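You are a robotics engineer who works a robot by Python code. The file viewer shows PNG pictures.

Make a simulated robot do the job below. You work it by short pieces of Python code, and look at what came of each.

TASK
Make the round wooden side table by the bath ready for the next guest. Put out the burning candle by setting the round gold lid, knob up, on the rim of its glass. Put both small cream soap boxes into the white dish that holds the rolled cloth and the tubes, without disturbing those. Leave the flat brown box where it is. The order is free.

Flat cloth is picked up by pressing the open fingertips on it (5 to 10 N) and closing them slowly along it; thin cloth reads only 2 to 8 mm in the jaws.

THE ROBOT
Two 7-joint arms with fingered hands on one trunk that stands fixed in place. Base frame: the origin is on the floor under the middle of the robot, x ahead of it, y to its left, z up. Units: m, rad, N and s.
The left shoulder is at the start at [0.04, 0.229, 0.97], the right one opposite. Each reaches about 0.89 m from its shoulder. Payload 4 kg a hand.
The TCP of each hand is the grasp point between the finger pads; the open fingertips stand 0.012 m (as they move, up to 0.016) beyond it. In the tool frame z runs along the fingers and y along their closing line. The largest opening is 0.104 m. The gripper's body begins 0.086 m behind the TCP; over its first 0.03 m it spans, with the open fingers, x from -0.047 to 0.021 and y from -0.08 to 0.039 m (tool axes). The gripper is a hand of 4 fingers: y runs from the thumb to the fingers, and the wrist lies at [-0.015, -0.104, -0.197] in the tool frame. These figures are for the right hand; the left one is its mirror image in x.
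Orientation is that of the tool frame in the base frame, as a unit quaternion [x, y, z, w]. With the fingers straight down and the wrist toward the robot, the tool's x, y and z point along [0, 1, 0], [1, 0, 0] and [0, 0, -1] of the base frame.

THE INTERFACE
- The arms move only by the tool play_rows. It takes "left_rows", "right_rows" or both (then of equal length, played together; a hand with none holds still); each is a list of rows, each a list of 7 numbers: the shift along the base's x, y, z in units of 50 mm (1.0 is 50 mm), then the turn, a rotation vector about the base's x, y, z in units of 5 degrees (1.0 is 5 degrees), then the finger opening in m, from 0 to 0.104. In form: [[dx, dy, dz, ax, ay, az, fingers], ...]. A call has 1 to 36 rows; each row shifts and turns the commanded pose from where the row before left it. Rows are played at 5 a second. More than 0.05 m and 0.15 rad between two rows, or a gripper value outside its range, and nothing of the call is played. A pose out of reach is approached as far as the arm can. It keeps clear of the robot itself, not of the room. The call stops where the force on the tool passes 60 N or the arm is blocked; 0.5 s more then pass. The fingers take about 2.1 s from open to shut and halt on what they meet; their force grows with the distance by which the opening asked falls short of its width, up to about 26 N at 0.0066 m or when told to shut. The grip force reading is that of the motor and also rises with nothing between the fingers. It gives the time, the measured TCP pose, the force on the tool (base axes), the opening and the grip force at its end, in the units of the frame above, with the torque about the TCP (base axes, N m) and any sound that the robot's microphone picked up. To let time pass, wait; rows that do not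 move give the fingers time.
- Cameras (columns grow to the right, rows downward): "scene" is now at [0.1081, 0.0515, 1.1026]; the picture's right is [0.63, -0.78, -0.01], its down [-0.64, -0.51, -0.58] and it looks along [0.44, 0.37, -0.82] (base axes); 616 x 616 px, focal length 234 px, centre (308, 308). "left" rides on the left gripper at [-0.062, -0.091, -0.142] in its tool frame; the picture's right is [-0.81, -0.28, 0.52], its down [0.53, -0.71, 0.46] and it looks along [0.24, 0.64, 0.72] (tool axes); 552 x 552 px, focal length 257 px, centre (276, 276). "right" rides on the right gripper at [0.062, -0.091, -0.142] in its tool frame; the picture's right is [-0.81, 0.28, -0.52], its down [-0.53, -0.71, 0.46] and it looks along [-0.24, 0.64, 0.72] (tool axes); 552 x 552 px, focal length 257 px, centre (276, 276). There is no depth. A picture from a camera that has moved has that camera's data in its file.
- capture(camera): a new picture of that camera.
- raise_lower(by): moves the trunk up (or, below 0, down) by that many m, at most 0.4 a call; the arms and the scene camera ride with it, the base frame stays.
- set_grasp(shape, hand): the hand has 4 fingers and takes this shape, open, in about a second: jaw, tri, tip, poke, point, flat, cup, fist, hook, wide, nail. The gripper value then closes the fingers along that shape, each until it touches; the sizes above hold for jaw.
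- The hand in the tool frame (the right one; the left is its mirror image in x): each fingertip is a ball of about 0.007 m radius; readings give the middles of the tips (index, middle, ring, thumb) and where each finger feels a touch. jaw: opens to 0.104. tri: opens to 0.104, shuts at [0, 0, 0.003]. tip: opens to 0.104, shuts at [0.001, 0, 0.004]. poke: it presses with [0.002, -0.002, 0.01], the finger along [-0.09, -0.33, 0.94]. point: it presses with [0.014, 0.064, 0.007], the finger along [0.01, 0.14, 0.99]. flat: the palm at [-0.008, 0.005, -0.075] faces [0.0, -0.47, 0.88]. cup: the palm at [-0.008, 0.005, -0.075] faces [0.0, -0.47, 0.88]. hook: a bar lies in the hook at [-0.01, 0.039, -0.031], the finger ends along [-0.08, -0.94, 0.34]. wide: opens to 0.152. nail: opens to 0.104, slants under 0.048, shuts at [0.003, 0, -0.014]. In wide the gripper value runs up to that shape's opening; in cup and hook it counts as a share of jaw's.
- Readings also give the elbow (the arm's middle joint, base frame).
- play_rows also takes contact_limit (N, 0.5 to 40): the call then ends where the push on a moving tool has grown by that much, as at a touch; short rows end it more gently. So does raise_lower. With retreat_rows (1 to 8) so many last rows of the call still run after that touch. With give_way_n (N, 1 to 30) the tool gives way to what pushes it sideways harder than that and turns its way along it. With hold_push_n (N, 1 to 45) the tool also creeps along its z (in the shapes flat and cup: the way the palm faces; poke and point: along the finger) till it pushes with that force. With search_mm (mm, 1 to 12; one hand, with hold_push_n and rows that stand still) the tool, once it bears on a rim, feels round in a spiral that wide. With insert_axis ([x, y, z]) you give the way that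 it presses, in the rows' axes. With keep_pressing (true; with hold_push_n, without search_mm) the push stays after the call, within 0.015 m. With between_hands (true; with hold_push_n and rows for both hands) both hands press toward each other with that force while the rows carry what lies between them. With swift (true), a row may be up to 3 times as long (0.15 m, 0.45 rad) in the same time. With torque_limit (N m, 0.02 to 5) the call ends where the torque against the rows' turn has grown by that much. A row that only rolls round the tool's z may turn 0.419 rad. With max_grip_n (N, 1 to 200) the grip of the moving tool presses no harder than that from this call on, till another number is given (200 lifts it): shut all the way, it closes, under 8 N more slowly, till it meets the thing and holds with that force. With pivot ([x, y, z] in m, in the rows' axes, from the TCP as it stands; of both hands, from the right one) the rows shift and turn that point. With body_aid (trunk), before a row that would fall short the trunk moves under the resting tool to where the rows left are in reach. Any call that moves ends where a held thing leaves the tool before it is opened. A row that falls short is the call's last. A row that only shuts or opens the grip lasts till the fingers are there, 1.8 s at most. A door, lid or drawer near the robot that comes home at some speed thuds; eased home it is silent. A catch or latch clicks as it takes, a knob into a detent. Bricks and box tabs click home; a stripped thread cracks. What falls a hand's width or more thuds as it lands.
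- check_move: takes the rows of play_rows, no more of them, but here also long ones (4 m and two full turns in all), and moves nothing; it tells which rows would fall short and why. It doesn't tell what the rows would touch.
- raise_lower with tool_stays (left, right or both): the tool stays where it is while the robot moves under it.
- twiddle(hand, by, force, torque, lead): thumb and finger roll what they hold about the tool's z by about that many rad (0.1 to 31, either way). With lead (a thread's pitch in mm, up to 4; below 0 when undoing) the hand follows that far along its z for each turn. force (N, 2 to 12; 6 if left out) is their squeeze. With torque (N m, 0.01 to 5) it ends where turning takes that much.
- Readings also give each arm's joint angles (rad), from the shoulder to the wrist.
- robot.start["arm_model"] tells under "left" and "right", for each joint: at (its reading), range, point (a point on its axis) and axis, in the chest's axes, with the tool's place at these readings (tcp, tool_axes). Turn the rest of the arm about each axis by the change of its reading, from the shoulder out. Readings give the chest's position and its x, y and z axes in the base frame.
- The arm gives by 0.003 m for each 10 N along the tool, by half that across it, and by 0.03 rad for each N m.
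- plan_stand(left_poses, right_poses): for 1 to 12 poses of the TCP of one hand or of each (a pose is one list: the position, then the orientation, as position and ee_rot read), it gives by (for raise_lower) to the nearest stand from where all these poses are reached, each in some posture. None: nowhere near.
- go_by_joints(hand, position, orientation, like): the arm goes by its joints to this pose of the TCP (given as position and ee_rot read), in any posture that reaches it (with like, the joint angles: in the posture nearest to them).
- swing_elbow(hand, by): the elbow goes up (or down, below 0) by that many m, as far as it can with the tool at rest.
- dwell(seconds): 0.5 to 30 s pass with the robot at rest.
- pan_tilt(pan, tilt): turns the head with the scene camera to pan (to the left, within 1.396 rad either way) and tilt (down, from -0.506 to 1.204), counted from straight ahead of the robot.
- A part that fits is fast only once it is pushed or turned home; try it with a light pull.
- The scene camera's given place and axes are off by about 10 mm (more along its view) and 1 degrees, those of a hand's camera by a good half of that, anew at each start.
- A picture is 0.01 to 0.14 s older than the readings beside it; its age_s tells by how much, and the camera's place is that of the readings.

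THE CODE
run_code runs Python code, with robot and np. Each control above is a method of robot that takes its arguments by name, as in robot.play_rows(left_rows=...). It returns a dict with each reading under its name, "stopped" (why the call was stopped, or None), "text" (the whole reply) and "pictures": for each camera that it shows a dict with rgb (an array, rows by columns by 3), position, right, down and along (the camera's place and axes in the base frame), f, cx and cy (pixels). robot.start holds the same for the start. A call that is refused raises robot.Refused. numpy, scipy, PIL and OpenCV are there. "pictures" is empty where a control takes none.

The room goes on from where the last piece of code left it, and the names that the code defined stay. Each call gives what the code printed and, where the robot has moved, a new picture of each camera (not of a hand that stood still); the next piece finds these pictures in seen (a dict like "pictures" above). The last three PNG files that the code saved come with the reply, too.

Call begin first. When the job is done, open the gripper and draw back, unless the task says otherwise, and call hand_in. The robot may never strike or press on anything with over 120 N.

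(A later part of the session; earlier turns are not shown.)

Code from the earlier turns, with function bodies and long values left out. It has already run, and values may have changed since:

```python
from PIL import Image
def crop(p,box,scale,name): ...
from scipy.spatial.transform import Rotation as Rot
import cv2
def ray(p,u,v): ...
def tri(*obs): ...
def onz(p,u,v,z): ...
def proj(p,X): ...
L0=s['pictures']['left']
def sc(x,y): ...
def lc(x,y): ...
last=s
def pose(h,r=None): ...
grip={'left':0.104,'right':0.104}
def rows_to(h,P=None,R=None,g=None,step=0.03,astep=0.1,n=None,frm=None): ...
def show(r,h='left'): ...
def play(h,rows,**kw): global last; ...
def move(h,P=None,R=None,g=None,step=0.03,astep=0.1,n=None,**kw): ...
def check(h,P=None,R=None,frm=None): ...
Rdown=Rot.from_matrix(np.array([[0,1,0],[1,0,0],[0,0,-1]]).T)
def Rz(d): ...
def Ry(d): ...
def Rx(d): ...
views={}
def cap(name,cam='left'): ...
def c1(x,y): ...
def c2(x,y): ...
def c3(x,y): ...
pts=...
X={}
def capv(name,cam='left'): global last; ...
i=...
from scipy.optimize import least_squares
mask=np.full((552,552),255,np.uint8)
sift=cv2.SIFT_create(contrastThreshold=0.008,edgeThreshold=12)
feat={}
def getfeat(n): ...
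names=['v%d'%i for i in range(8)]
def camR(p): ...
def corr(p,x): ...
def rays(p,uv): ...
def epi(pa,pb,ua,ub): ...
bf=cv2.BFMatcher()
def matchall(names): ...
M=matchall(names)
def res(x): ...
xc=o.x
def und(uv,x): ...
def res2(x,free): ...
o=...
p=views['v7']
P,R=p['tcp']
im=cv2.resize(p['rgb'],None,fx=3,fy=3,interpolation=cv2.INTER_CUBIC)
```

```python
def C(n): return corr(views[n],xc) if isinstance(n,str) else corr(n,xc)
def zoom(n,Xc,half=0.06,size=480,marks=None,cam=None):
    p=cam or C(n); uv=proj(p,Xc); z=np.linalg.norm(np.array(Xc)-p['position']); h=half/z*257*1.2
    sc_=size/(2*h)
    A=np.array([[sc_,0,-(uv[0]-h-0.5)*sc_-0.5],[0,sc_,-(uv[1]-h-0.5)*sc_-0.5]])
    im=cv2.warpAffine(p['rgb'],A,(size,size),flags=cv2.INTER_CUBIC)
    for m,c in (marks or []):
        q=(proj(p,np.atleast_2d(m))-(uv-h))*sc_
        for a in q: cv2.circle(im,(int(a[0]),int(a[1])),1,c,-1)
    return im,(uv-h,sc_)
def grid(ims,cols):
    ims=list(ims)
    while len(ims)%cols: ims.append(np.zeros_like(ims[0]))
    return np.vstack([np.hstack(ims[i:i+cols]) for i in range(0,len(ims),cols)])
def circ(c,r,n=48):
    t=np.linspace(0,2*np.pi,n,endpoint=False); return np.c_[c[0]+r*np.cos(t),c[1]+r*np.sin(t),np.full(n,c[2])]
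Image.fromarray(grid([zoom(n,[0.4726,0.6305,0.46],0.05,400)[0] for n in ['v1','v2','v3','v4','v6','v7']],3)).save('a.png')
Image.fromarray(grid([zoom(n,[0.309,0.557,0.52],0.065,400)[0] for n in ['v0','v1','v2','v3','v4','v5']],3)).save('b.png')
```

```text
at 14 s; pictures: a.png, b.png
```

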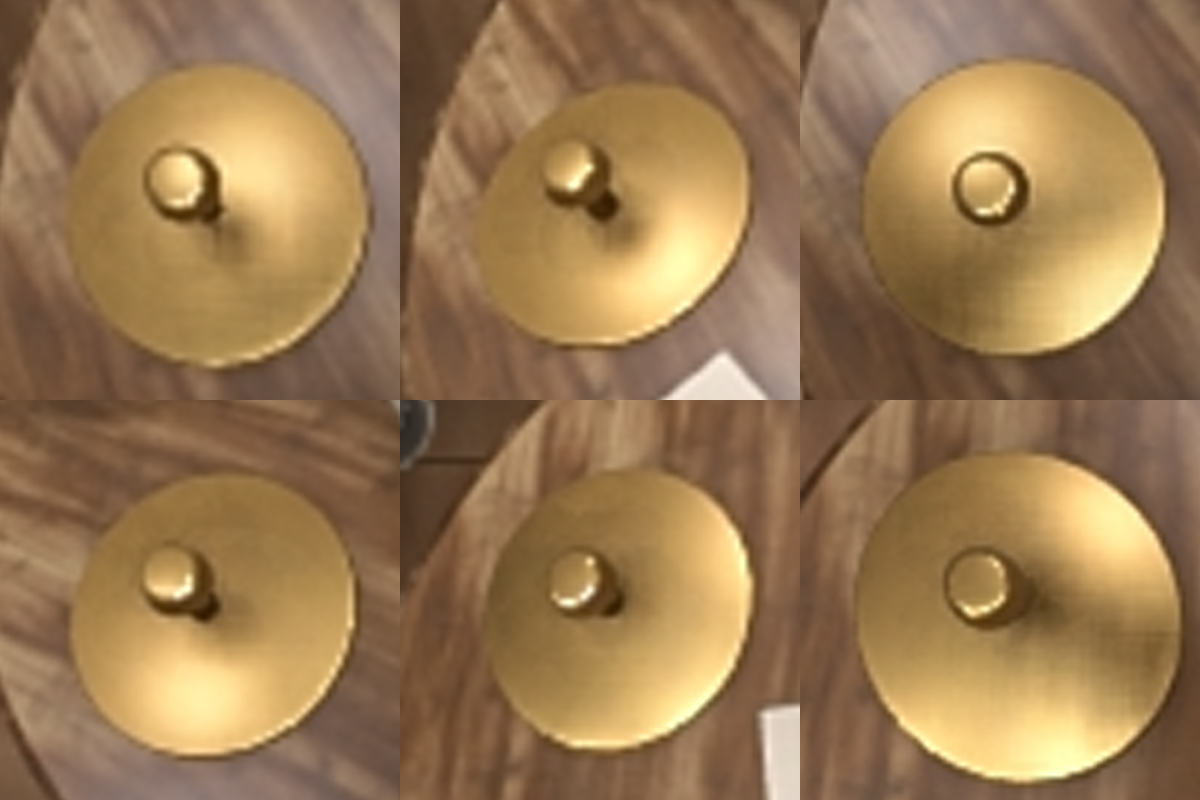

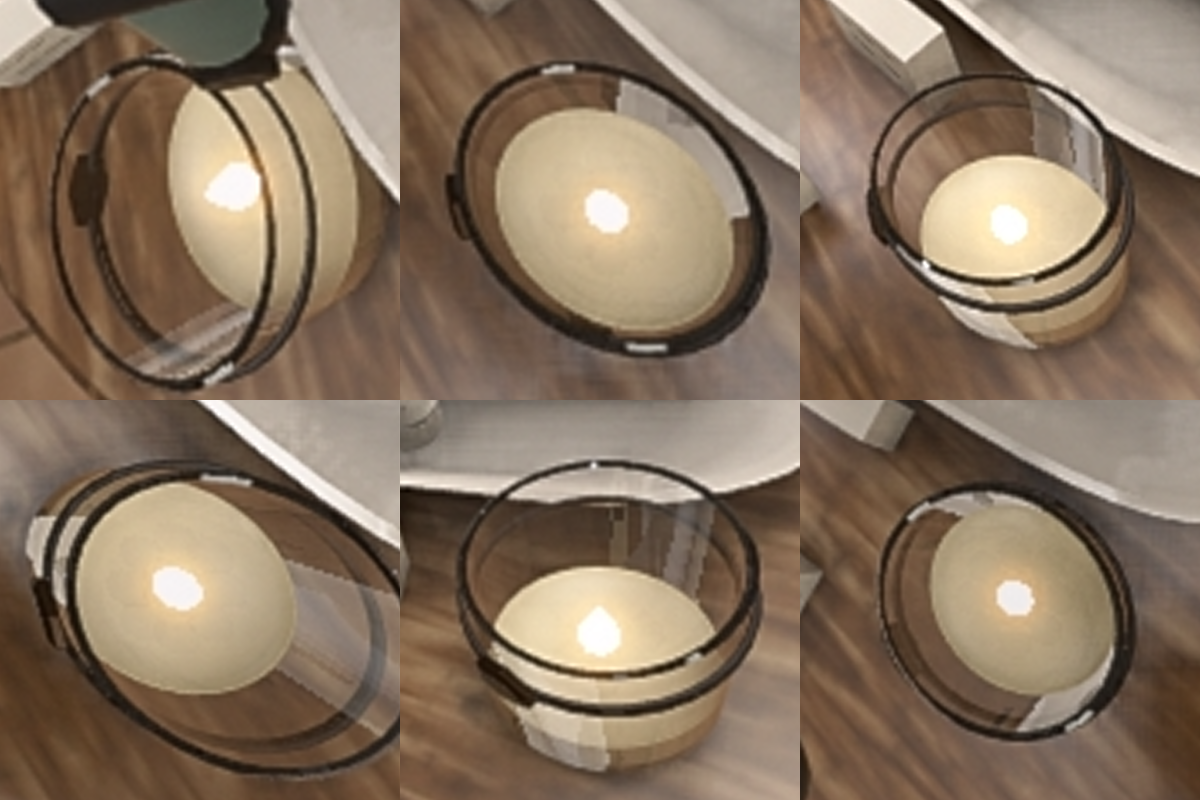

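```python
def zp(n,Xc,half,size,pl):
    _,(o,sc_)=zoom(n,Xc,half,size)
    return [(C(n),o[0]+(x%size)/sc_,o[1]+(y%size)/sc_) for x,y in pl]
def fitcirc(obs,x0):
    def f(x):
        out=[]
        for p,u,v in obs:
            W=onz(p,u,v,x[2]); out.append(np.hypot(*(W[:2]-x[:2]))-x[3])
        return np.array(out)
    o=least_squares(f,x0,x_scale=0.01); return o.x,np.std(o.fun)
Lc=[0.4726,0.6305,0.46]
ob=zp('v1',Lc,.05,400,[(68,220),(220,63),(372,210),(212,368),(110,110),(330,105),(325,320),(108,325)])+\
 zp('v2',Lc,.05,400,[(477,245),(640,83),(752,185),(590,347),(540,125),(700,298)])+\
 zp('v3',Lc,.05,400,[(862,208),(1015,59),(1167,205),(1012,356)])+\
 zp('v4',Lc,.05,400,[(70,630),(225,473),(357,600),(200,759)])+\
 zp('v6',Lc,.05,400,[(485,625),(632,469),(755,595),(605,750)])+\
 zp('v7',Lc,.05,400,[(856,610),(1015,452),(1183,625),(1025,784)])
print('lid',fitcirc(ob,[0.47,0.63,0.455,0.04]))
kn=[zp(n,Lc,.05,400,[q])[0] for n,q in [('v1',(177,178)),('v2',(572,168)),('v3',(987,186)),('v4',(170,572)),('v6',(575,582)),('v7',(977,585))]]
print('knob top',tri(*kn))
st=[zp(n,Lc,.05,400,[q])[0] for n,q in [('v1',(210,210)),('v2',(603,207)),('v4',(205,607)),('v6',(612,604))]]
print('stem base',tri(*st))
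Gc=[0.309,0.557,0.52]
ob=zp('v0',Gc,.065,400,[(55,230),(140,60),(272,235),(185,387),(235,120),(90,335)])+\
 zp('v1',Gc,.065,400,[(463,165),(570,66),(762,240),(650,348),(690,115),(520,290)])+\
 zp('v2',Gc,.065,400,[(875,180),(990,76),(1116,180),(995,281),(920,262),(1080,108)])+\
 zp('v3',Gc,.065,400,[(72,590),(190,476),(300,773),(150,718),(340,520)])+\
 zp('v4',Gc,.065,400,[(463,570),(605,463),(757,570),(610,677)])+\
 zp('v5',Gc,.065,400,[(882,590),(980,485),(1120,630),(1025,737)])
g,e=fitcirc(ob,[0.309,0.557,0.55,0.04]);print('rim',g,e)
Image.fromarray(grid([zoom(n,Gc,0.065,400,[(circ(g[:3],g[3]),(0,255,0))])[0] for n in ['v0','v1','v2','v3','v4','v5']],3)).save('b.png')
```

```text
lid (array([0.4729, 0.6302, 0.452 , 0.044 ]), np.float64(0.0007036521857268799))
knob top (array([0.4725, 0.6303, 0.4805]), [0.0002, 0.0004, 0.0003, 0.001, 0.0008, 0.0008])
stem base (array([0.4732, 0.6306, 0.4533]), [0.0016, 0.0015, 0.0005, 0.0009])
rim [0.3084 0.557  0.5461 0.0346] 0.0008502493844355929
at 14 s; pictures: b.png
```

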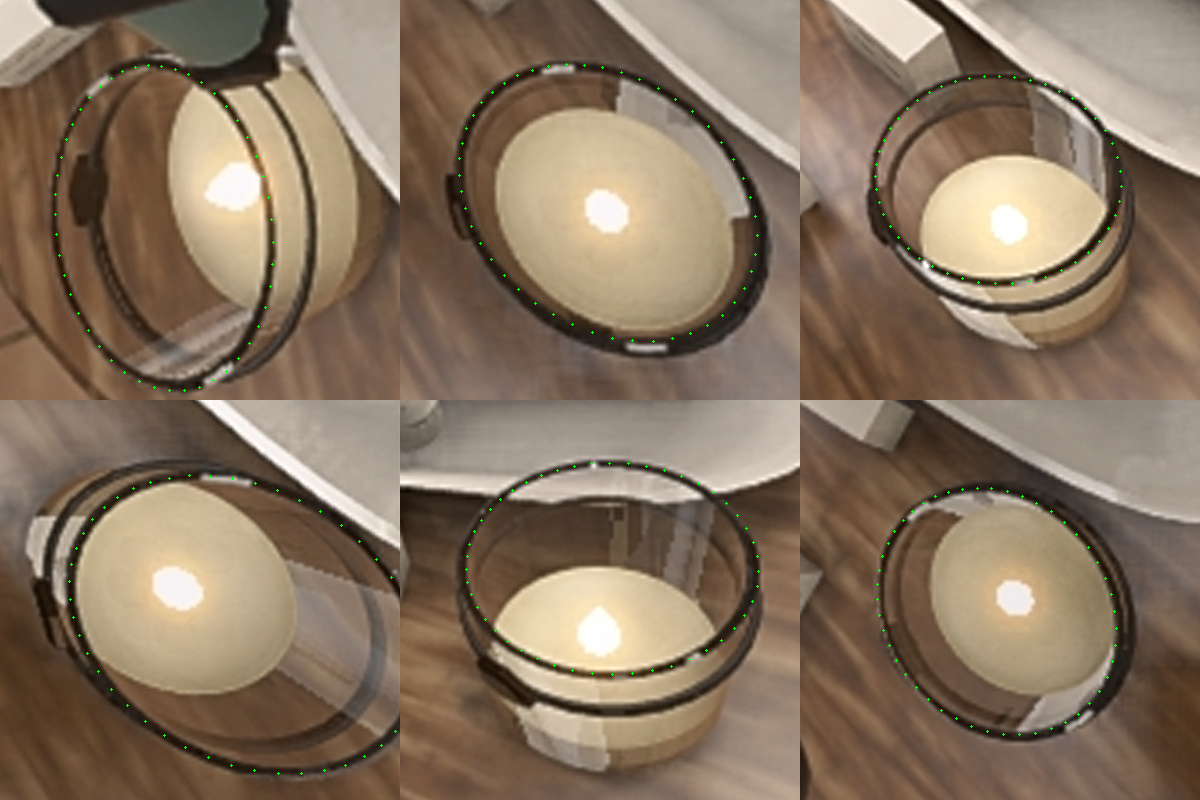

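```python
def ortho(n,z,box=(0.18,0.66,0.24,0.72),res=0.001,gridstep=0.05,cam=None):
    p=cam or C(n); x0,x1,y0,y1=box
    xs=np.arange(x1,x0,-res)-res/2; ys=np.arange(y1,y0,-res)-res/2
    Xg,Yg=np.meshgrid(xs,ys,indexing='ij'); W=np.stack([Xg,Yg,np.full_like(Xg,z)],-1)
    uv=(proj(p,W)-0.5).astype(np.float32)
    im=cv2.remap(p['rgb'],uv[...,0],uv[...,1],cv2.INTER_CUBIC)
    if gridstep:
        for x in np.arange(np.ceil(x0/gridstep)*gridstep,x1,gridstep):
            r_=int((x1-x)/res); ov=im.copy(); cv2.line(ov,(0,r_),(im.shape[1],r_),(0,160,255),1); im=cv2.addWeighted(ov,0.4,im,0.6,0); cv2.putText(im,'%.2f'%x,(0,r_-2),0,0.35,(0,0,255))
        for y in np.arange(np.ceil(y0/gridstep)*gridstep,y1,gridstep):
            c_=int((y1-y)/res); ov=im.copy(); cv2.line(ov,(c_,0),(c_,im.shape[0]),(0,160,255),1); im=cv2.addWeighted(ov,0.4,im,0.6,0); cv2.putText(im,'%.2f'%y,(c_+1,10),0,0.35,(0,0,255))
    return im
Image.fromarray(grid([ortho(n,0.51) for n in ['v0','v4','v5','v6','v3','v2']],3)).save('a.png')
```

```text
at 14 s; pictures: a.png
```

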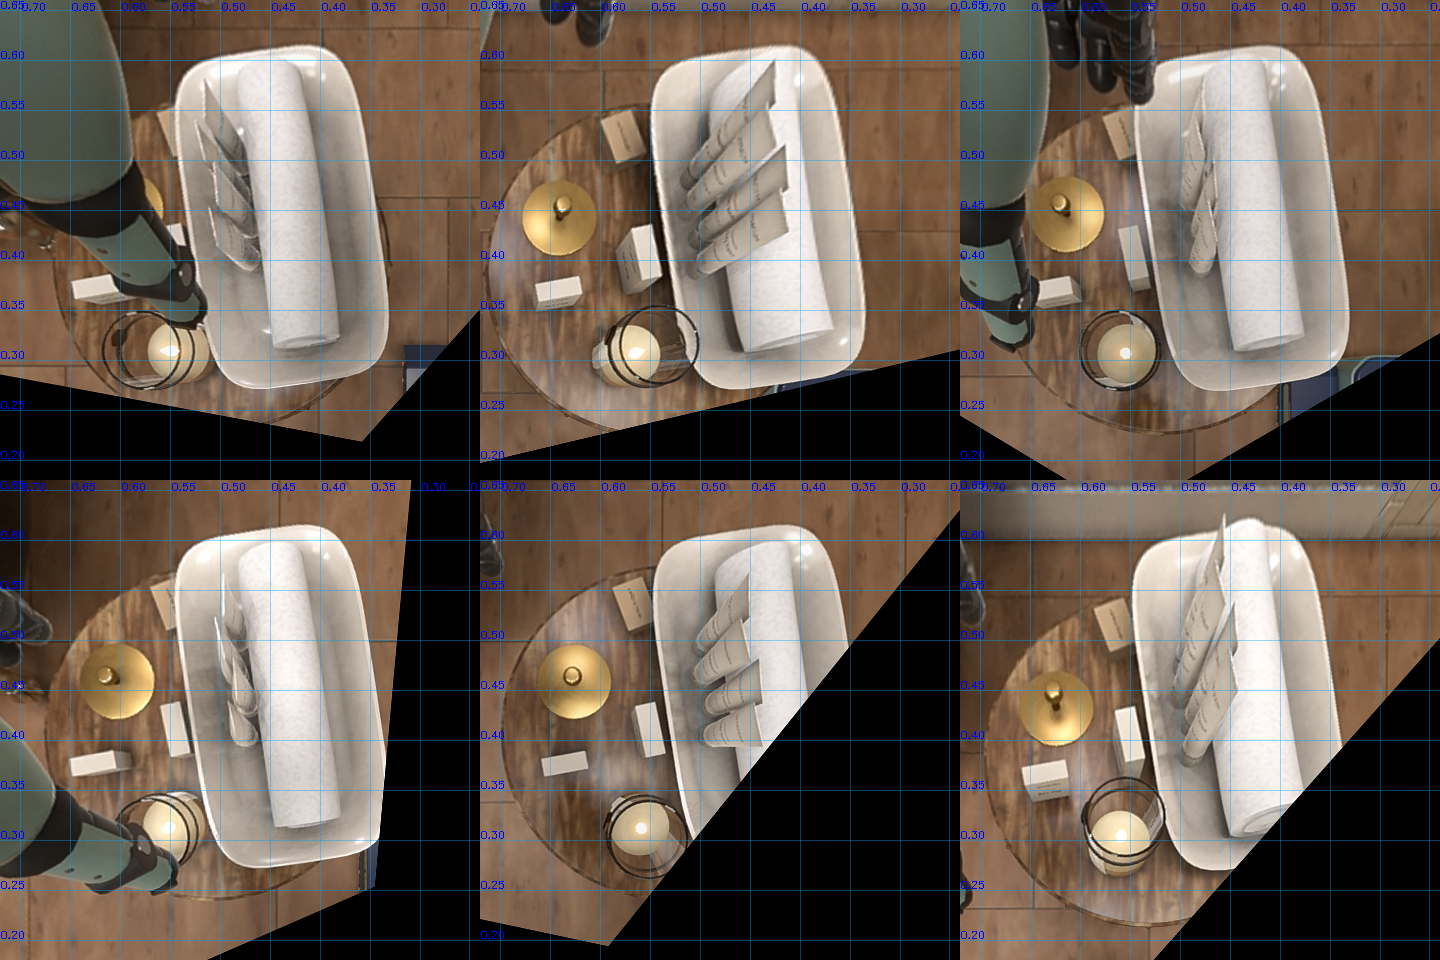

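```python
move('left',[0.45,0.63,0.68],Rdown)
ims=[]
for sh in ['tip','tri']:
    r=robot.set_grasp(shape=sh,hand='left'); last=r; print(sh,r['left_grip_width'],r['left_fingertips'])
    for g in [0.07,0.05,0.035,0.018]:
        r=robot.play_rows(left_rows=[[0,0,0,0,0,0,g]]*2); last=r; grip['left']=g
        print(g,r['left_grip_width'],r['left_fingertips'])
        if g in (0.05,0.018): ims.append(capv('tmp')['rgb'])
Image.fromarray(grid(ims,2)).save('a.png')
print(r['text'])
```

```text
t 16.0 stopped None pos [0.4499, 0.6289, 0.6803] rot [0.707, 0.707, -0.002, 0.001] F [0.4, -0.3, -0.8] w 0.1038 gf 0.0 elbow [0.0378, 0.5433, 0.8206]
tip 0.0976 [[0.0001, 0.0578, 0.002], [0.0084, -0.0028, -0.0433], [0.0248, -0.0076, -0.0515], [-0.0001, -0.0586, 0.002]]
0.07 0.0738 [[0.0001, 0.0414, 0.0041], [0.009, -0.0039, -0.0474], [0.0256, -0.0063, -0.0555], [0.0001, -0.0428, 0.0034]]
0.05 0.0501 [[0.0001, 0.0317, 0.0038], [0.009, -0.0039, -0.0474], [0.0256, -0.0063, -0.0555], [0.0003, -0.0327, 0.0023]]
0.035 0.0342 [[0.0006, 0.0241, 0.0045], [0.009, -0.0039, -0.0474], [0.0256, -0.0063, -0.0555], [0.0, -0.0251, 0.0026]]
0.018 0.019 [[-0.0012, 0.0152, 0.0021], [0.009, -0.0039, -0.0474], [0.0243, -0.007, -0.0566], [0.0005, -0.0162, 0.0023]]
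tri 0.0988 [[-0.0079, 0.058, 0.0027], [0.0098, 0.0535, 0.0044], [0.0249, -0.0078, -0.0555], [0.0, -0.0581, 0.0015]]
0.07 0.0695 [[-0.0085, 0.0416, 0.0034], [0.0095, 0.0412, 0.0046], [0.0249, -0.0078, -0.0555], [0.0001, -0.043, 0.003]]
0.05 0.0483 [[-0.0098, 0.0318, 0.0039], [0.0092, 0.0317, 0.0045], [0.0249, -0.0078, -0.0555], [-0.0001, -0.0322, 0.0035]]
0.035 0.0363 [[-0.0083, 0.0251, 0.0033], [0.0093, 0.0246, 0.0034], [0.0249, -0.0078, -0.0555], [0.0001, -0.0258, 0.0029]]
0.018 0.0166 [[-0.0092, 0.0168, 0.0039], [0.0092, 0.0156, 0.0042], [0.0254, -0.008, -0.055], [-0.0006, -0.0161, 0.0023]]
time_s: 29.7
left_position: [0.4496, 0.6288, 0.6803]
left_ee_rot: [0.707, 0.708, -0.002, 0.001]
left_contact_force: [-0.4, -0.5, -0.3]
left_mean force: [0.04, -0.02, 0.0]
left_moment: [-0.01, 0.02, -0.01]
left_grip_width: 0.0166
left_gripper_force: 0.0
left_shape: tri
left_fingertips: [[-0.0092, 0.0168, 0.0039], [0.0092, 0.0156, 0.0042], [0.0254, -0.008, -0.055], [-0.0006, -0.0161, 0.0023]]
left_joint angles: [-0.183, 1.094, 0.49, 1.543, 1.246, -1.175, -0.26]
left_elbow: [0.0378, 0.5433, 0.8206]
right_position: [0.4744, 0.0894, 0.7685]
right_ee_rot: [0.708, 0.706, 0.0, 0.0]
right_contact_force: [1.1, 0.2, 0.6]
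right_mean force: [-0.07, -0.06, -0.02]
right_moment: [0.0, 0.0, -0.04]
right_grip_width: 0.1037
right_gripper_force: 0.0
right_shape: jaw
right_fingertips: [[0.0062, 0.0584, 0.0033], [-0.0113, 0.0591, 0.0034], [-0.0286, 0.0592, 0.0008], [0.0003, -0.0589, 0.0013]]
right_joint angles: [1.737, 0.112, -1.721, 1.883, -2.098, 1.541, -1.323]
right_elbow: [0.38, -0.2345, 1.0226]
left joints allow a turn about the tool's z of: [1.396, -3.316]
trunk travel left (down, up): [-0.175, 0.332]
chest position: [0.0136, -0.0009, 0.9688]
chest axes: [[0.9999, 0.0, -0.0134], [0.0, 1.0, -0.0001], [0.0134, 0.0001, 0.9999]]
head pan, tilt: [0.682, 0.948]
at 30 s; pictures: scene, left, a.png
```

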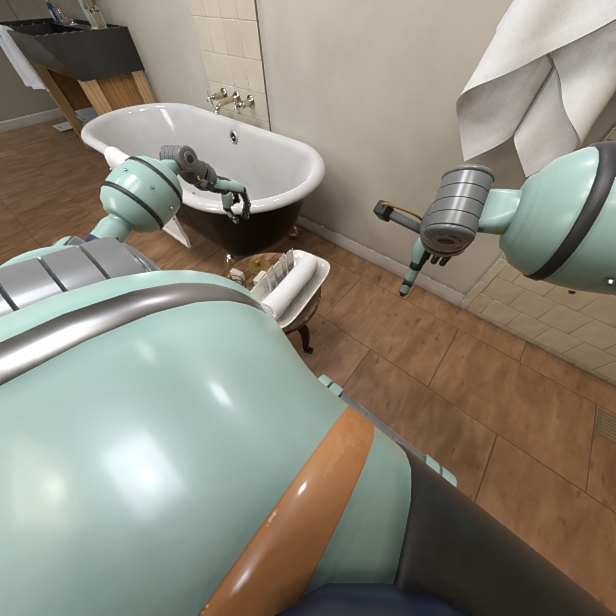

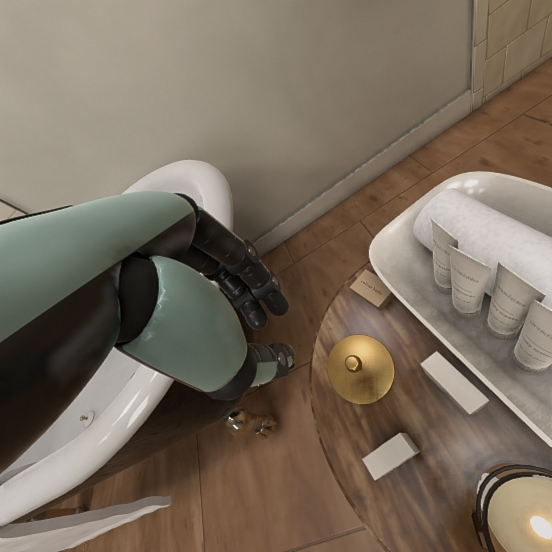

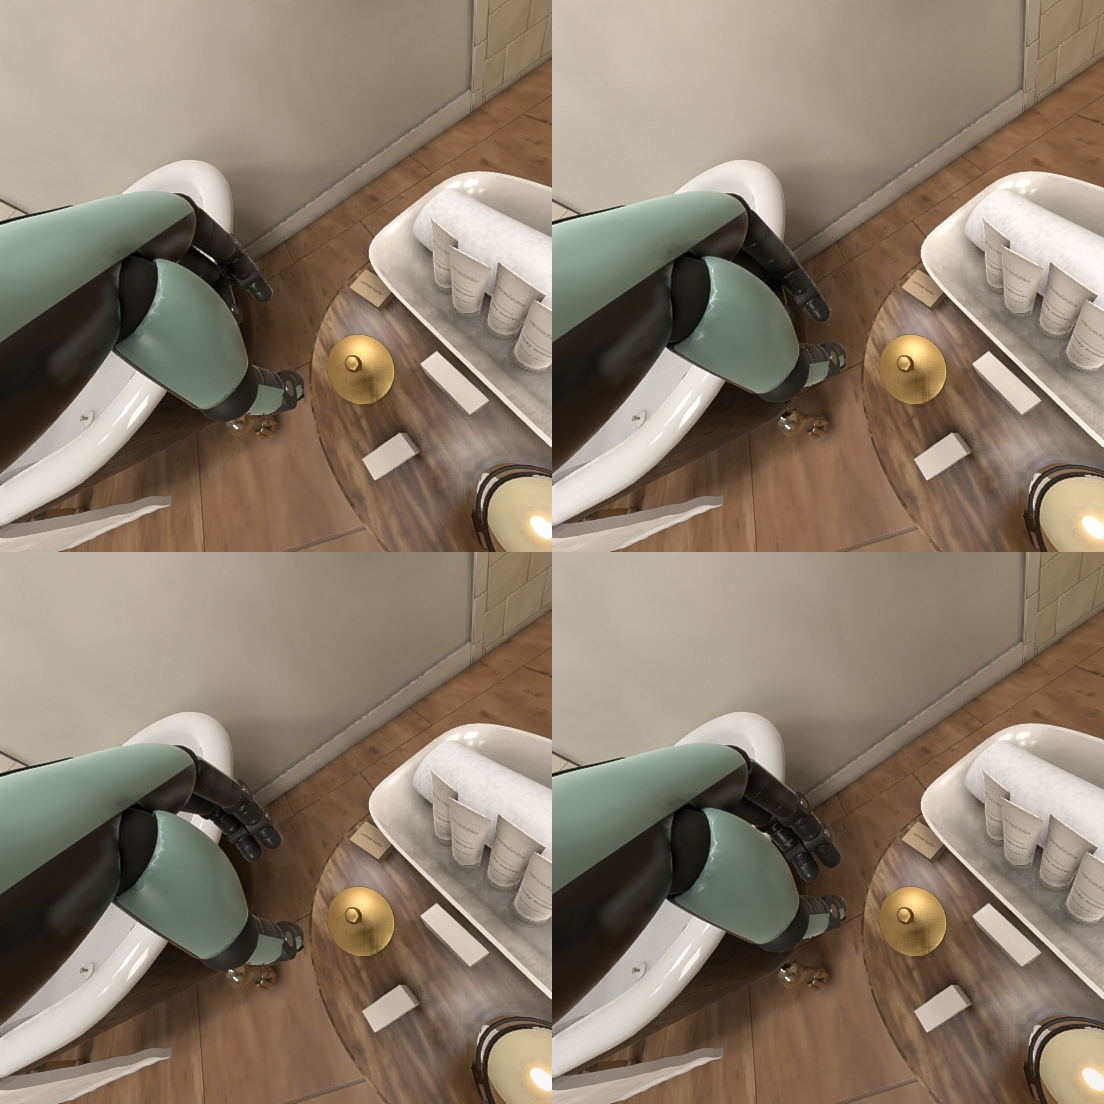

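```python
check('left',[0.4712,0.6303,0.474],Rdown)
check('left',[0.307,0.557,0.57],Rdown)
move('left',[0.4712,0.6303,0.60],Rdown,g=0.04)
capv('w1')
move('left',[0.4712,0.6303,0.53],Rdown,step=0.015)
capv('w2')
K=np.array([0.4726,0.6303,0.4805])
mk=[(circ([0.4729,0.6302,0.452],0.044),(0,255,0)),(circ(K,0.008,16),(255,0,0))]
Image.fromarray(grid([zoom(n,Lc,0.05,600,mk)[0] for n in ['w1','w2']],2)).save('a.png')
```

```text
every row is in reach
left fingertips at the last pose, as now bent (base frame): [[0.487, 0.622, 0.47], [0.487, 0.64, 0.47], [0.462, 0.656, 0.529], [0.455, 0.631, 0.471]]
every row is in reach
left fingertips at the last pose, as now bent (base frame): [[0.322, 0.549, 0.566], [0.322, 0.567, 0.566], [0.298, 0.583, 0.624], [0.29, 0.558, 0.566]]
t 30.9 stopped None pos [0.4717, 0.6316, 0.6006] rot [0.706, 0.708, 0.001, -0.001] F [-0.2, -1.0, 0.1] w 0.0389 gf 0.1 elbow [0.0617, 0.5274, 0.7972]
t 32.4 stopped None pos [0.471, 0.6304, 0.529] rot [0.706, 0.708, 0.0, 0.0] F [0.2, 0.1, 0.6] w 0.0395 gf 0.1 elbow [0.0749, 0.5063, 0.7638]
at 32 s; pictures: scene, left, a.png
```

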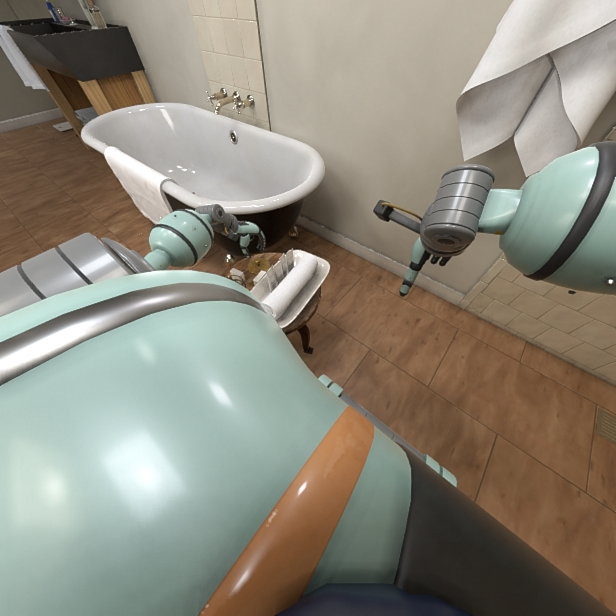

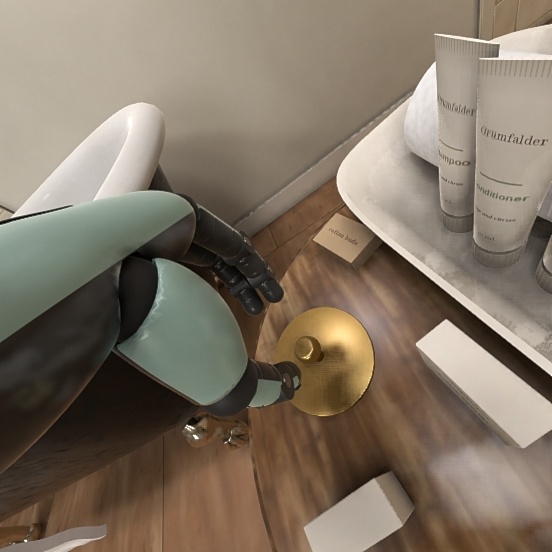

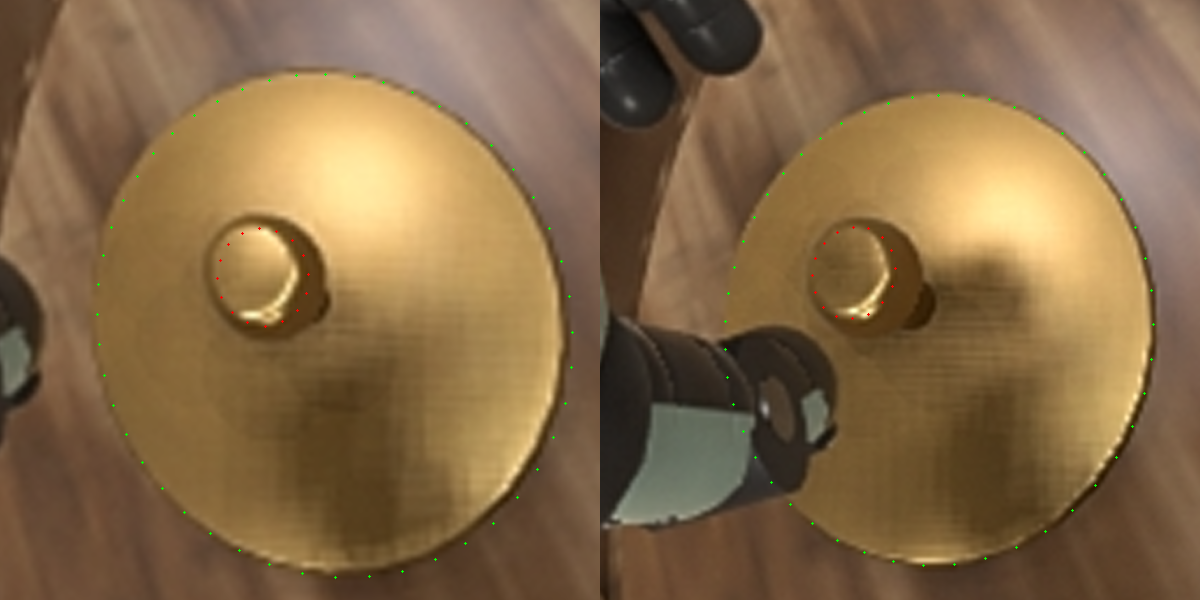

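```python
move('left',[0.4715,0.6306,0.4755],Rdown,step=0.008,contact_limit=3)
p=capv('w3'); print(last['left_fingertips'])
Image.fromarray(zoom('w3',[0.4726,0.6303,0.47],0.05,800,mk)[0]).save('a.png')
```

```text
t 34.9 stopped None pos [0.472, 0.6299, 0.4749] rot [0.706, 0.708, 0.0, 0.0] F [-0.6, 0.0, 0.6] w 0.0395 gf 0.0 elbow [0.088, 0.49, 0.7481]
[[-0.0086, 0.026, 0.0038], [0.009, 0.0269, 0.0036], [0.0254, -0.008, -0.055], [-0.0004, -0.028, 0.0026]]
at 35 s; pictures: scene, left, a.png
```

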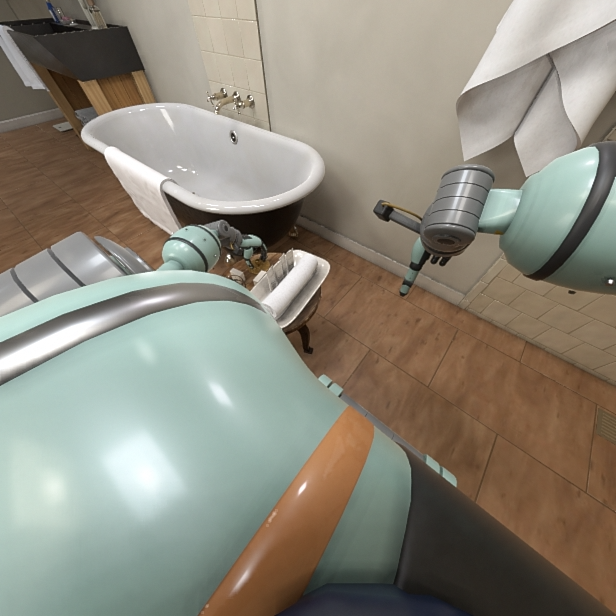

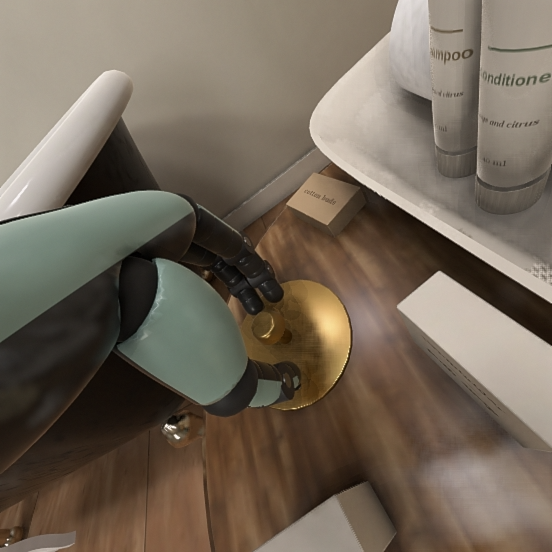

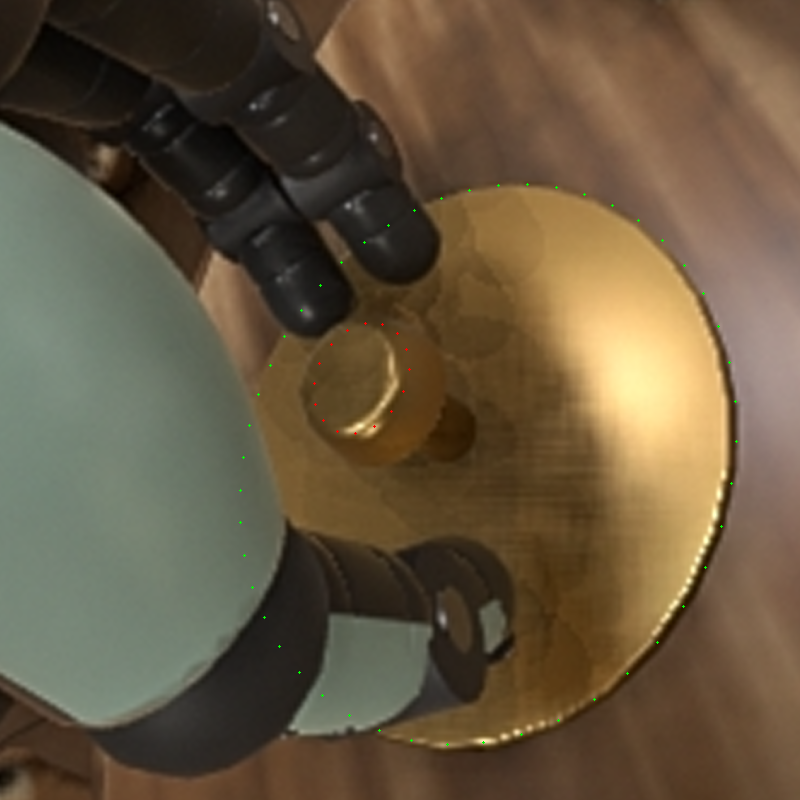

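```python
P,R=pose('left')
tips=P+R.apply(np.array(last['left_fingertips']))
print(tips)
mk2=[(circ([0.4726,0.6306,0.480],0.009,32),(255,0,0)),(circ([0.4726,0.6306,0.468],0.009,32),(0,255,0)),(circ([0.4726,0.6306,0.456],0.004,16),(0,128,255)),(tips,(255,255,255))]
Image.fromarray(grid([zoom(n,[0.4726,0.6303,0.47],0.03,600,mk2)[0] for n in ['w3','w2','v2','v4']],2)).save('a.png')
```

```text
[[0.498  0.6214 0.4711]
 [0.4989 0.639  0.4713]
 [0.4639 0.6553 0.5299]
 [0.444  0.6294 0.4723]]
at 35 s; pictures: a.png
```

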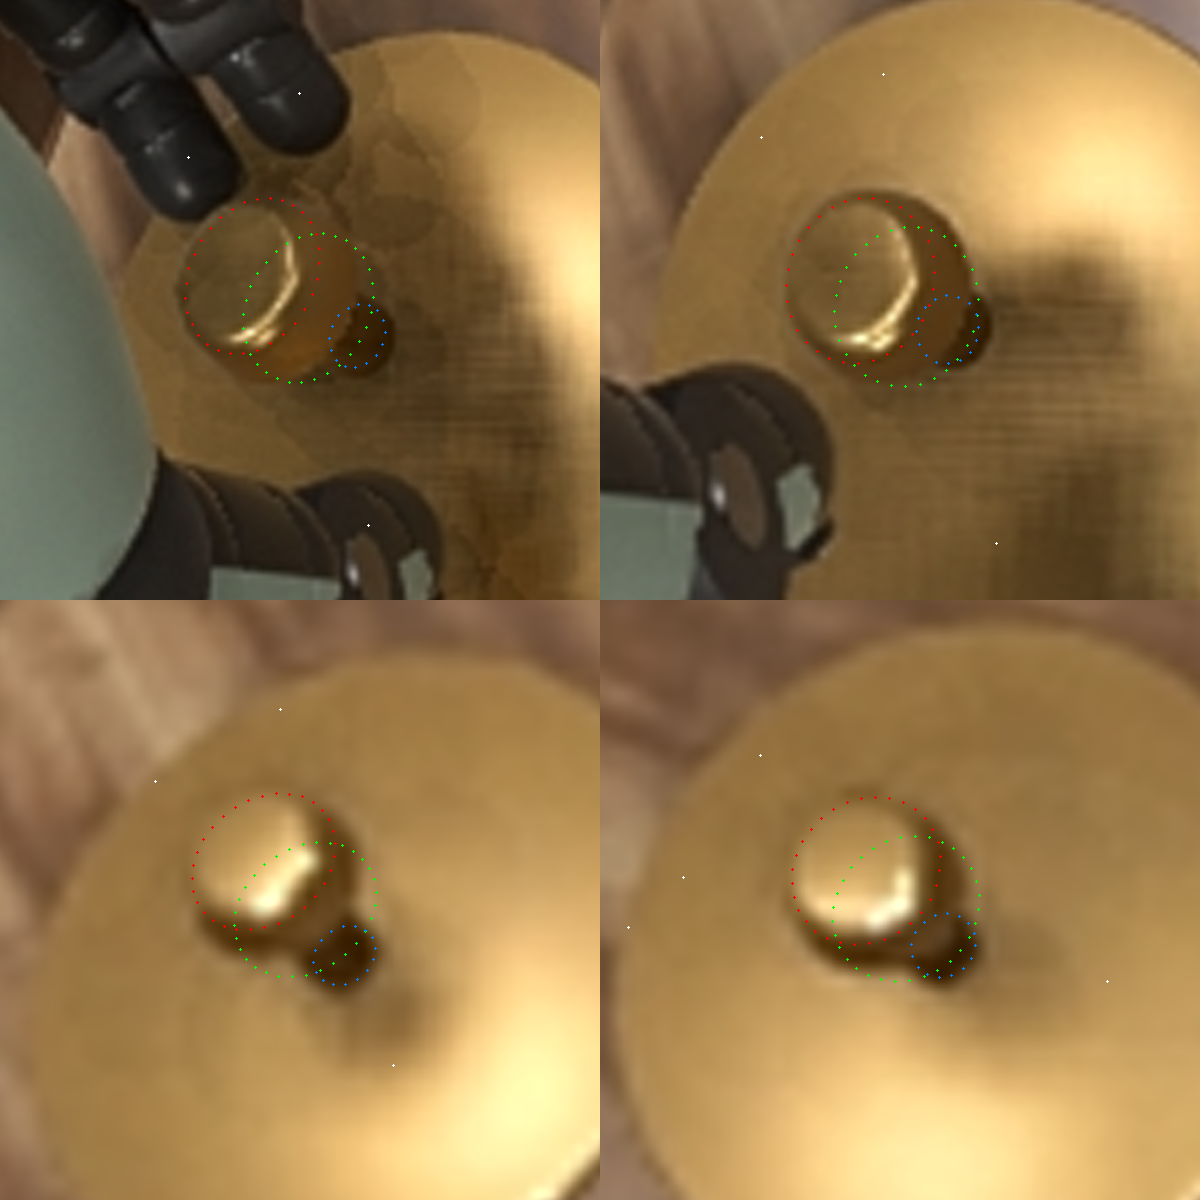

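```python
play('left',[[-0.0003/0.05,0.0006/0.05,0.0025/0.05,0,0,0,0.04]])
r=play('left',[[0,0,0,0,0,0,0.028]])
r=play('left',[[0,0,0,0,0,0,0.0]]*3,max_grip_n=7)
print(r['text'])
capv('w4')
Image.fromarray(zoom('w4',[0.4726,0.6303,0.47],0.05,800,mk)[0]).save('a.png')
```

```text
t 35.4 stopped None pos [0.4719, 0.6289, 0.4772] rot [0.706, 0.708, 0.001, -0.001] F [0.5, -0.1, -0.6] w 0.0395 gf 0.1 elbow [0.0891, 0.4915, 0.7498]
t 36.5 stopped None pos [0.4718, 0.629, 0.4771] rot [0.706, 0.708, 0.0, 0.0] F [-0.4, 0.0, -0.2] w 0.0279 gf 0.1 elbow [0.0891, 0.4915, 0.7498]
t 38.0 stopped None pos [0.4718, 0.629, 0.4768] rot [0.706, 0.708, 0.0, 0.0] F [1.6, 0.2, 0.3] w 0.015 gf 6.8 elbow [0.0891, 0.4915, 0.7498]
time_s: 38.0
left_position: [0.4718, 0.629, 0.4768]
left_ee_rot: [0.706, 0.708, 0.0, 0.0]
left_contact_force: [1.6, 0.2, 0.3]
left_mean force: [0.17, 0.0, 0.07]
left_moment: [-0.02, -0.03, -0.02]
left_grip_width: 0.015
left_gripper_force: 6.8
left_shape: tri
left_fingertips: [[-0.0089, 0.0146, 0.0039], [0.0086, 0.0146, 0.0041], [0.0256, -0.0069, -0.0605], [-0.0003, -0.0145, 0.0024]]
left_touch: [[-0.0058, 0.0106, 0.0027], [0.0054, 0.0096, 0.0032], -, [-0.001, -0.0084, 0.0029]]
left_joint angles: [0.084, 0.852, 0.126, 1.079, 1.199, -0.84, -0.611]
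left_elbow: [0.0891, 0.4915, 0.7498]
right_position: [0.4744, 0.0894, 0.7685]
right_ee_rot: [0.708, 0.706, 0.0, 0.0]
right_contact_force: [-1.2, 0.1, -1.2]
right_mean force: [-0.01, 0.14, 0.08]
right_moment: [-0.03, -0.04, 0.03]
right_grip_width: 0.1037
right_gripper_force: 0.1
right_shape: jaw
right_fingertips: [[0.0062, 0.0584, 0.0033], [-0.0113, 0.0591, 0.0034], [-0.0286, 0.0592, 0.0008], [0.0003, -0.0589, 0.0013]]
right_joint angles: [1.737, 0.112, -1.721, 1.883, -2.098, 1.541, -1.323]
right_elbow: [0.38, -0.2345, 1.0226]
left joints allow a turn about the tool's z of: [0.524, -2.443]
trunk travel left (down, up): [-0.175, 0.332]
chest position: [0.0137, -0.0008, 0.9688]
chest axes: [[0.9999, 0.0, -0.0135], [0.0, 1.0, -0.0001], [0.0135, 0.0001, 0.9999]]
head pan, tilt: [0.682, 0.948]
at 38 s; pictures: scene, left, a.png
```

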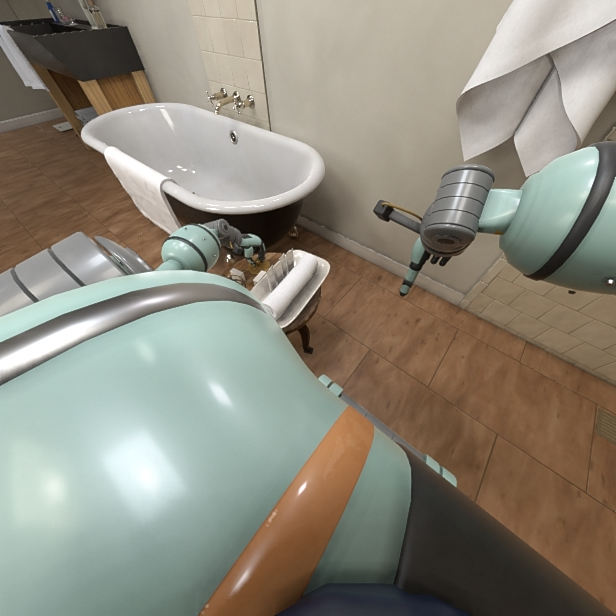

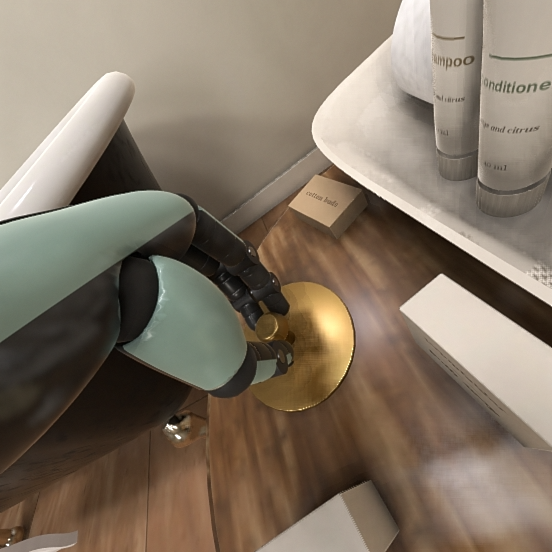

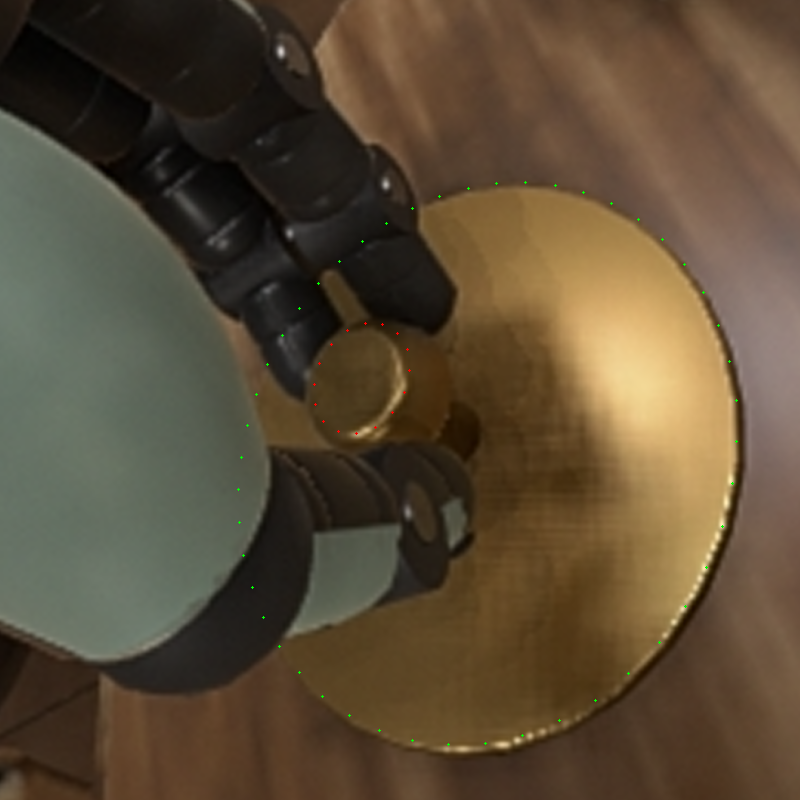

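```python
Pg,Rg=pose('left')
r=play('left',[[0,0,0.004/0.05,0,0,0,0]]*5)
r=robot.dwell(seconds=0.6); last=r; print(r['left_mean force'] if 'left_mean force' in r else r['left_contact_force'],r['left_touch'])
capv('w5')
P,R=pose('left'); T=lambda W:P+(R*Rg.inv()).apply(W-Pg)
mk5=[(T(m),c) for m,c in mk]
Image.fromarray(zoom('w5',T(np.array([0.4726,0.6303,0.47])),0.05,800,mk5)[0]).save('a.png')
```

```text
t 39.5 stopped None pos [0.4709, 0.629, 0.4981] rot [0.706, 0.708, 0.001, -0.001] F [0.0, 0.3, -0.6] w 0.0138 gf 6.7 elbow [0.0823, 0.4998, 0.7557]
[-0.23, -0.16, -0.68] [[-0.0031, 0.0103, -0.0016], [0.007, 0.0086, -0.0014], None, [0.0007, -0.0048, -0.0045]]
at 40 s; pictures: scene, left, a.png
```

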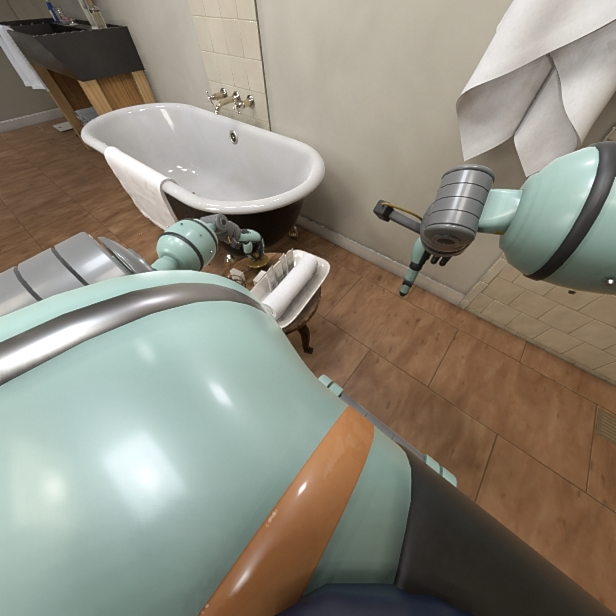

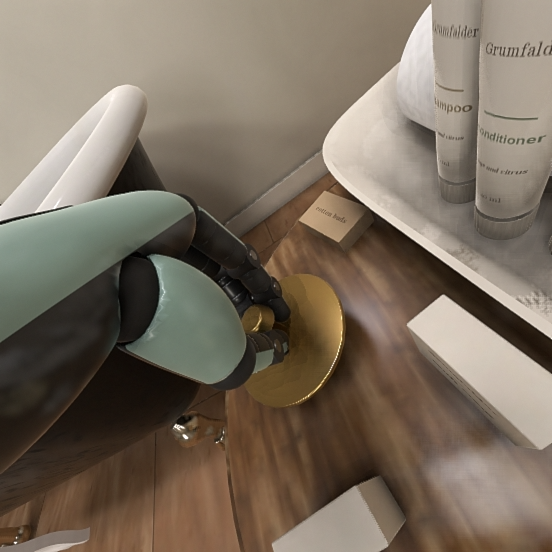

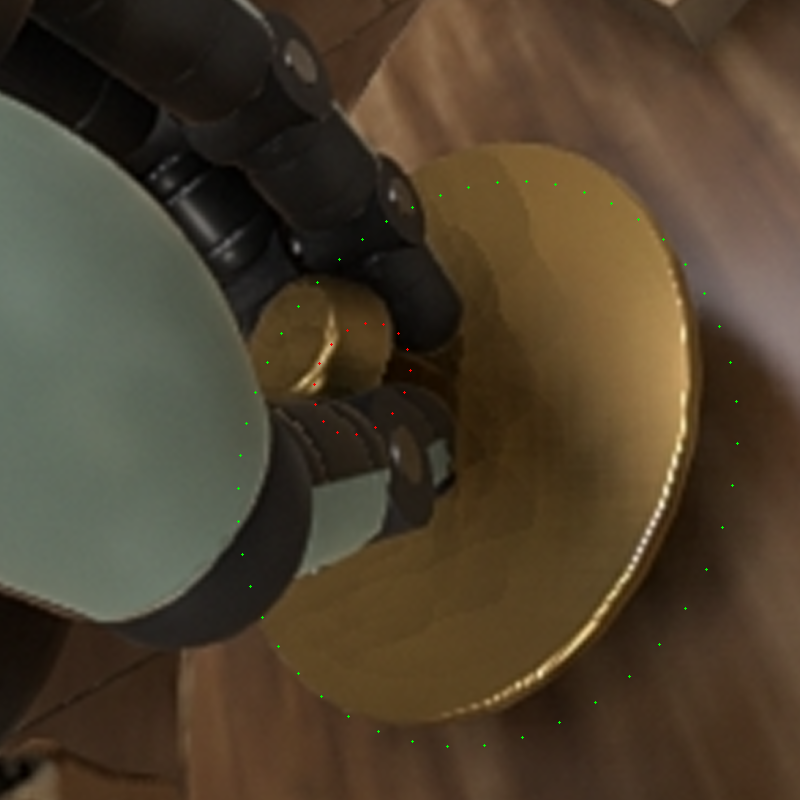

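```python
def lidpose(edge,knob,x0):
    # x: centre(3), tilt(2)
    def f(x):
        n=np.array([x[3],x[4],1]);n/=np.linalg.norm(n);out=[]
        for p,u,v in edge:
            o,d=ray(p,u,v);W=o+d*((x[:3]-o)@n)/(d@n);out.append(np.linalg.norm(W-x[:3])-0.044)
        for p,u,v in knob:
            o,d=ray(p,u,v);W=x[:3]+n*0.0288-o;out+=list(W-d*(W@d))
        return np.array(out)
    o=least_squares(f,list(x0)+[0,0],x_scale=[.01]*3+[.1]*2);return o.x,np.degrees(np.arctan(o.x[3:])),np.std(o.fun)
Z=T(np.array([0.4726,0.6303,0.47]))
print(lidpose(zp('w5',Z,.05,800,[(430,165),(510,142),(600,170),(670,255),(701,380),(680,510),(610,630),(520,700),(410,723),(320,695),(268,635)]),zp('w5',Z,.05,800,[(292,337)]),[0.472,0.63,0.475]))
Z4=[0.4726,0.6303,0.47]
print(lidpose(zp('w4',Z4,.05,800,[(430,203),(520,186),(620,212),(705,295),(745,430),(715,570),(630,685),(480,755),(370,730),(290,660)]),zp('w4',Z4,.05,800,[(358,382)]),[0.472,0.63,0.455]))
print(last['left_fingertips'],last['left_position'])
```

```text
(array([0.4729, 0.6289, 0.4832, 0.077 , 0.1404]), array([4.4058, 7.9933]), np.float64(0.0004922745989790374))
(array([ 0.4716,  0.6299,  0.4522, -0.008 ,  0.0157]), array([-0.4601,  0.9013]), np.float64(0.00023437762192424848))
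[[-0.0081, 0.0105, 0.0025], [0.0094, 0.0094, 0.0032], [0.0254, -0.0042, -0.0661], [-0.0009, -0.0085, 0.0007]] [0.4708, 0.629, 0.4981]
at 40 s; pictures: none, as the robot has not moved
```

```python
P5,R5=pose('left')
nl=np.array([0.077,0.1404,1]);nl/=np.linalg.norm(nl)
n_t=R5.inv().apply(nl); c_t=R5.inv().apply(np.array([0.4729,0.6289,0.4832])-P5)
print(n_t,c_t)
def level(R,n_t):
    n=R.apply(n_t);ax=np.cross(n,[0,0,1]);return Rot.from_rotvec(ax/np.linalg.norm(ax)*np.arcsin(np.linalg.norm(ax)))*R
move('left',[0.465,0.63,0.56],R5,step=0.008)
Rl=level(R5,n_t)
move('left',[0.44,0.63,0.60],Rl,step=0.008)
last=robot.dwell(seconds=0.6); print(last['left_touch'],last['left_fingertips'])
capv('w6')
def lidmarks(P,R):
    c=P+R.apply(c_t);n=R.apply(n_t);a=np.cross(n,[1,0,0]);a/=np.linalg.norm(a);b=np.cross(n,a)
    t=np.linspace(0,2*np.pi,48,endpoint=False)[:,None];ring=np.cos(t)*a+np.sin(t)*b
    return c,[(c+0.044*ring,(0,255,0)),(c+0.0288*n+0.008*ring[::3],(255,0,0))]
Z,m=lidmarks(*pose('left'))
Image.fromarray(zoom('w6',Z,0.05,800,m)[0]).save('a.png')
```

```text
[ 0.1412  0.0764 -0.987 ] [-0.0001  0.0021  0.0149]
t 42.1 stopped None pos [0.4649, 0.6315, 0.5598] rot [0.709, 0.706, 0.001, 0.0] F [0.6, -0.4, 0.2] w 0.0075 gf 6.9 elbow [0.0626, 0.518, 0.7792]
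t 43.8 stopped None pos [0.4413, 0.6285, 0.5998] rot [0.704, 0.706, 0.078, -0.022] F [0.8, -1.0, -1.0] w 0.0075 gf 6.6 elbow [0.0085, 0.5193, 0.7881]
[[-0.0033, 0.0089, -0.0022], [0.0062, 0.0071, 0.0008], None, [-0.0004, -0.0028, -0.0028]] [[-0.0075, 0.009, 0.0026], [0.0089, 0.0077, 0.0025], [0.0254, -0.0042, -0.0661], [-0.0004, -0.0072, 0.0014]]
at 44 s; pictures: scene, left, a.png
```

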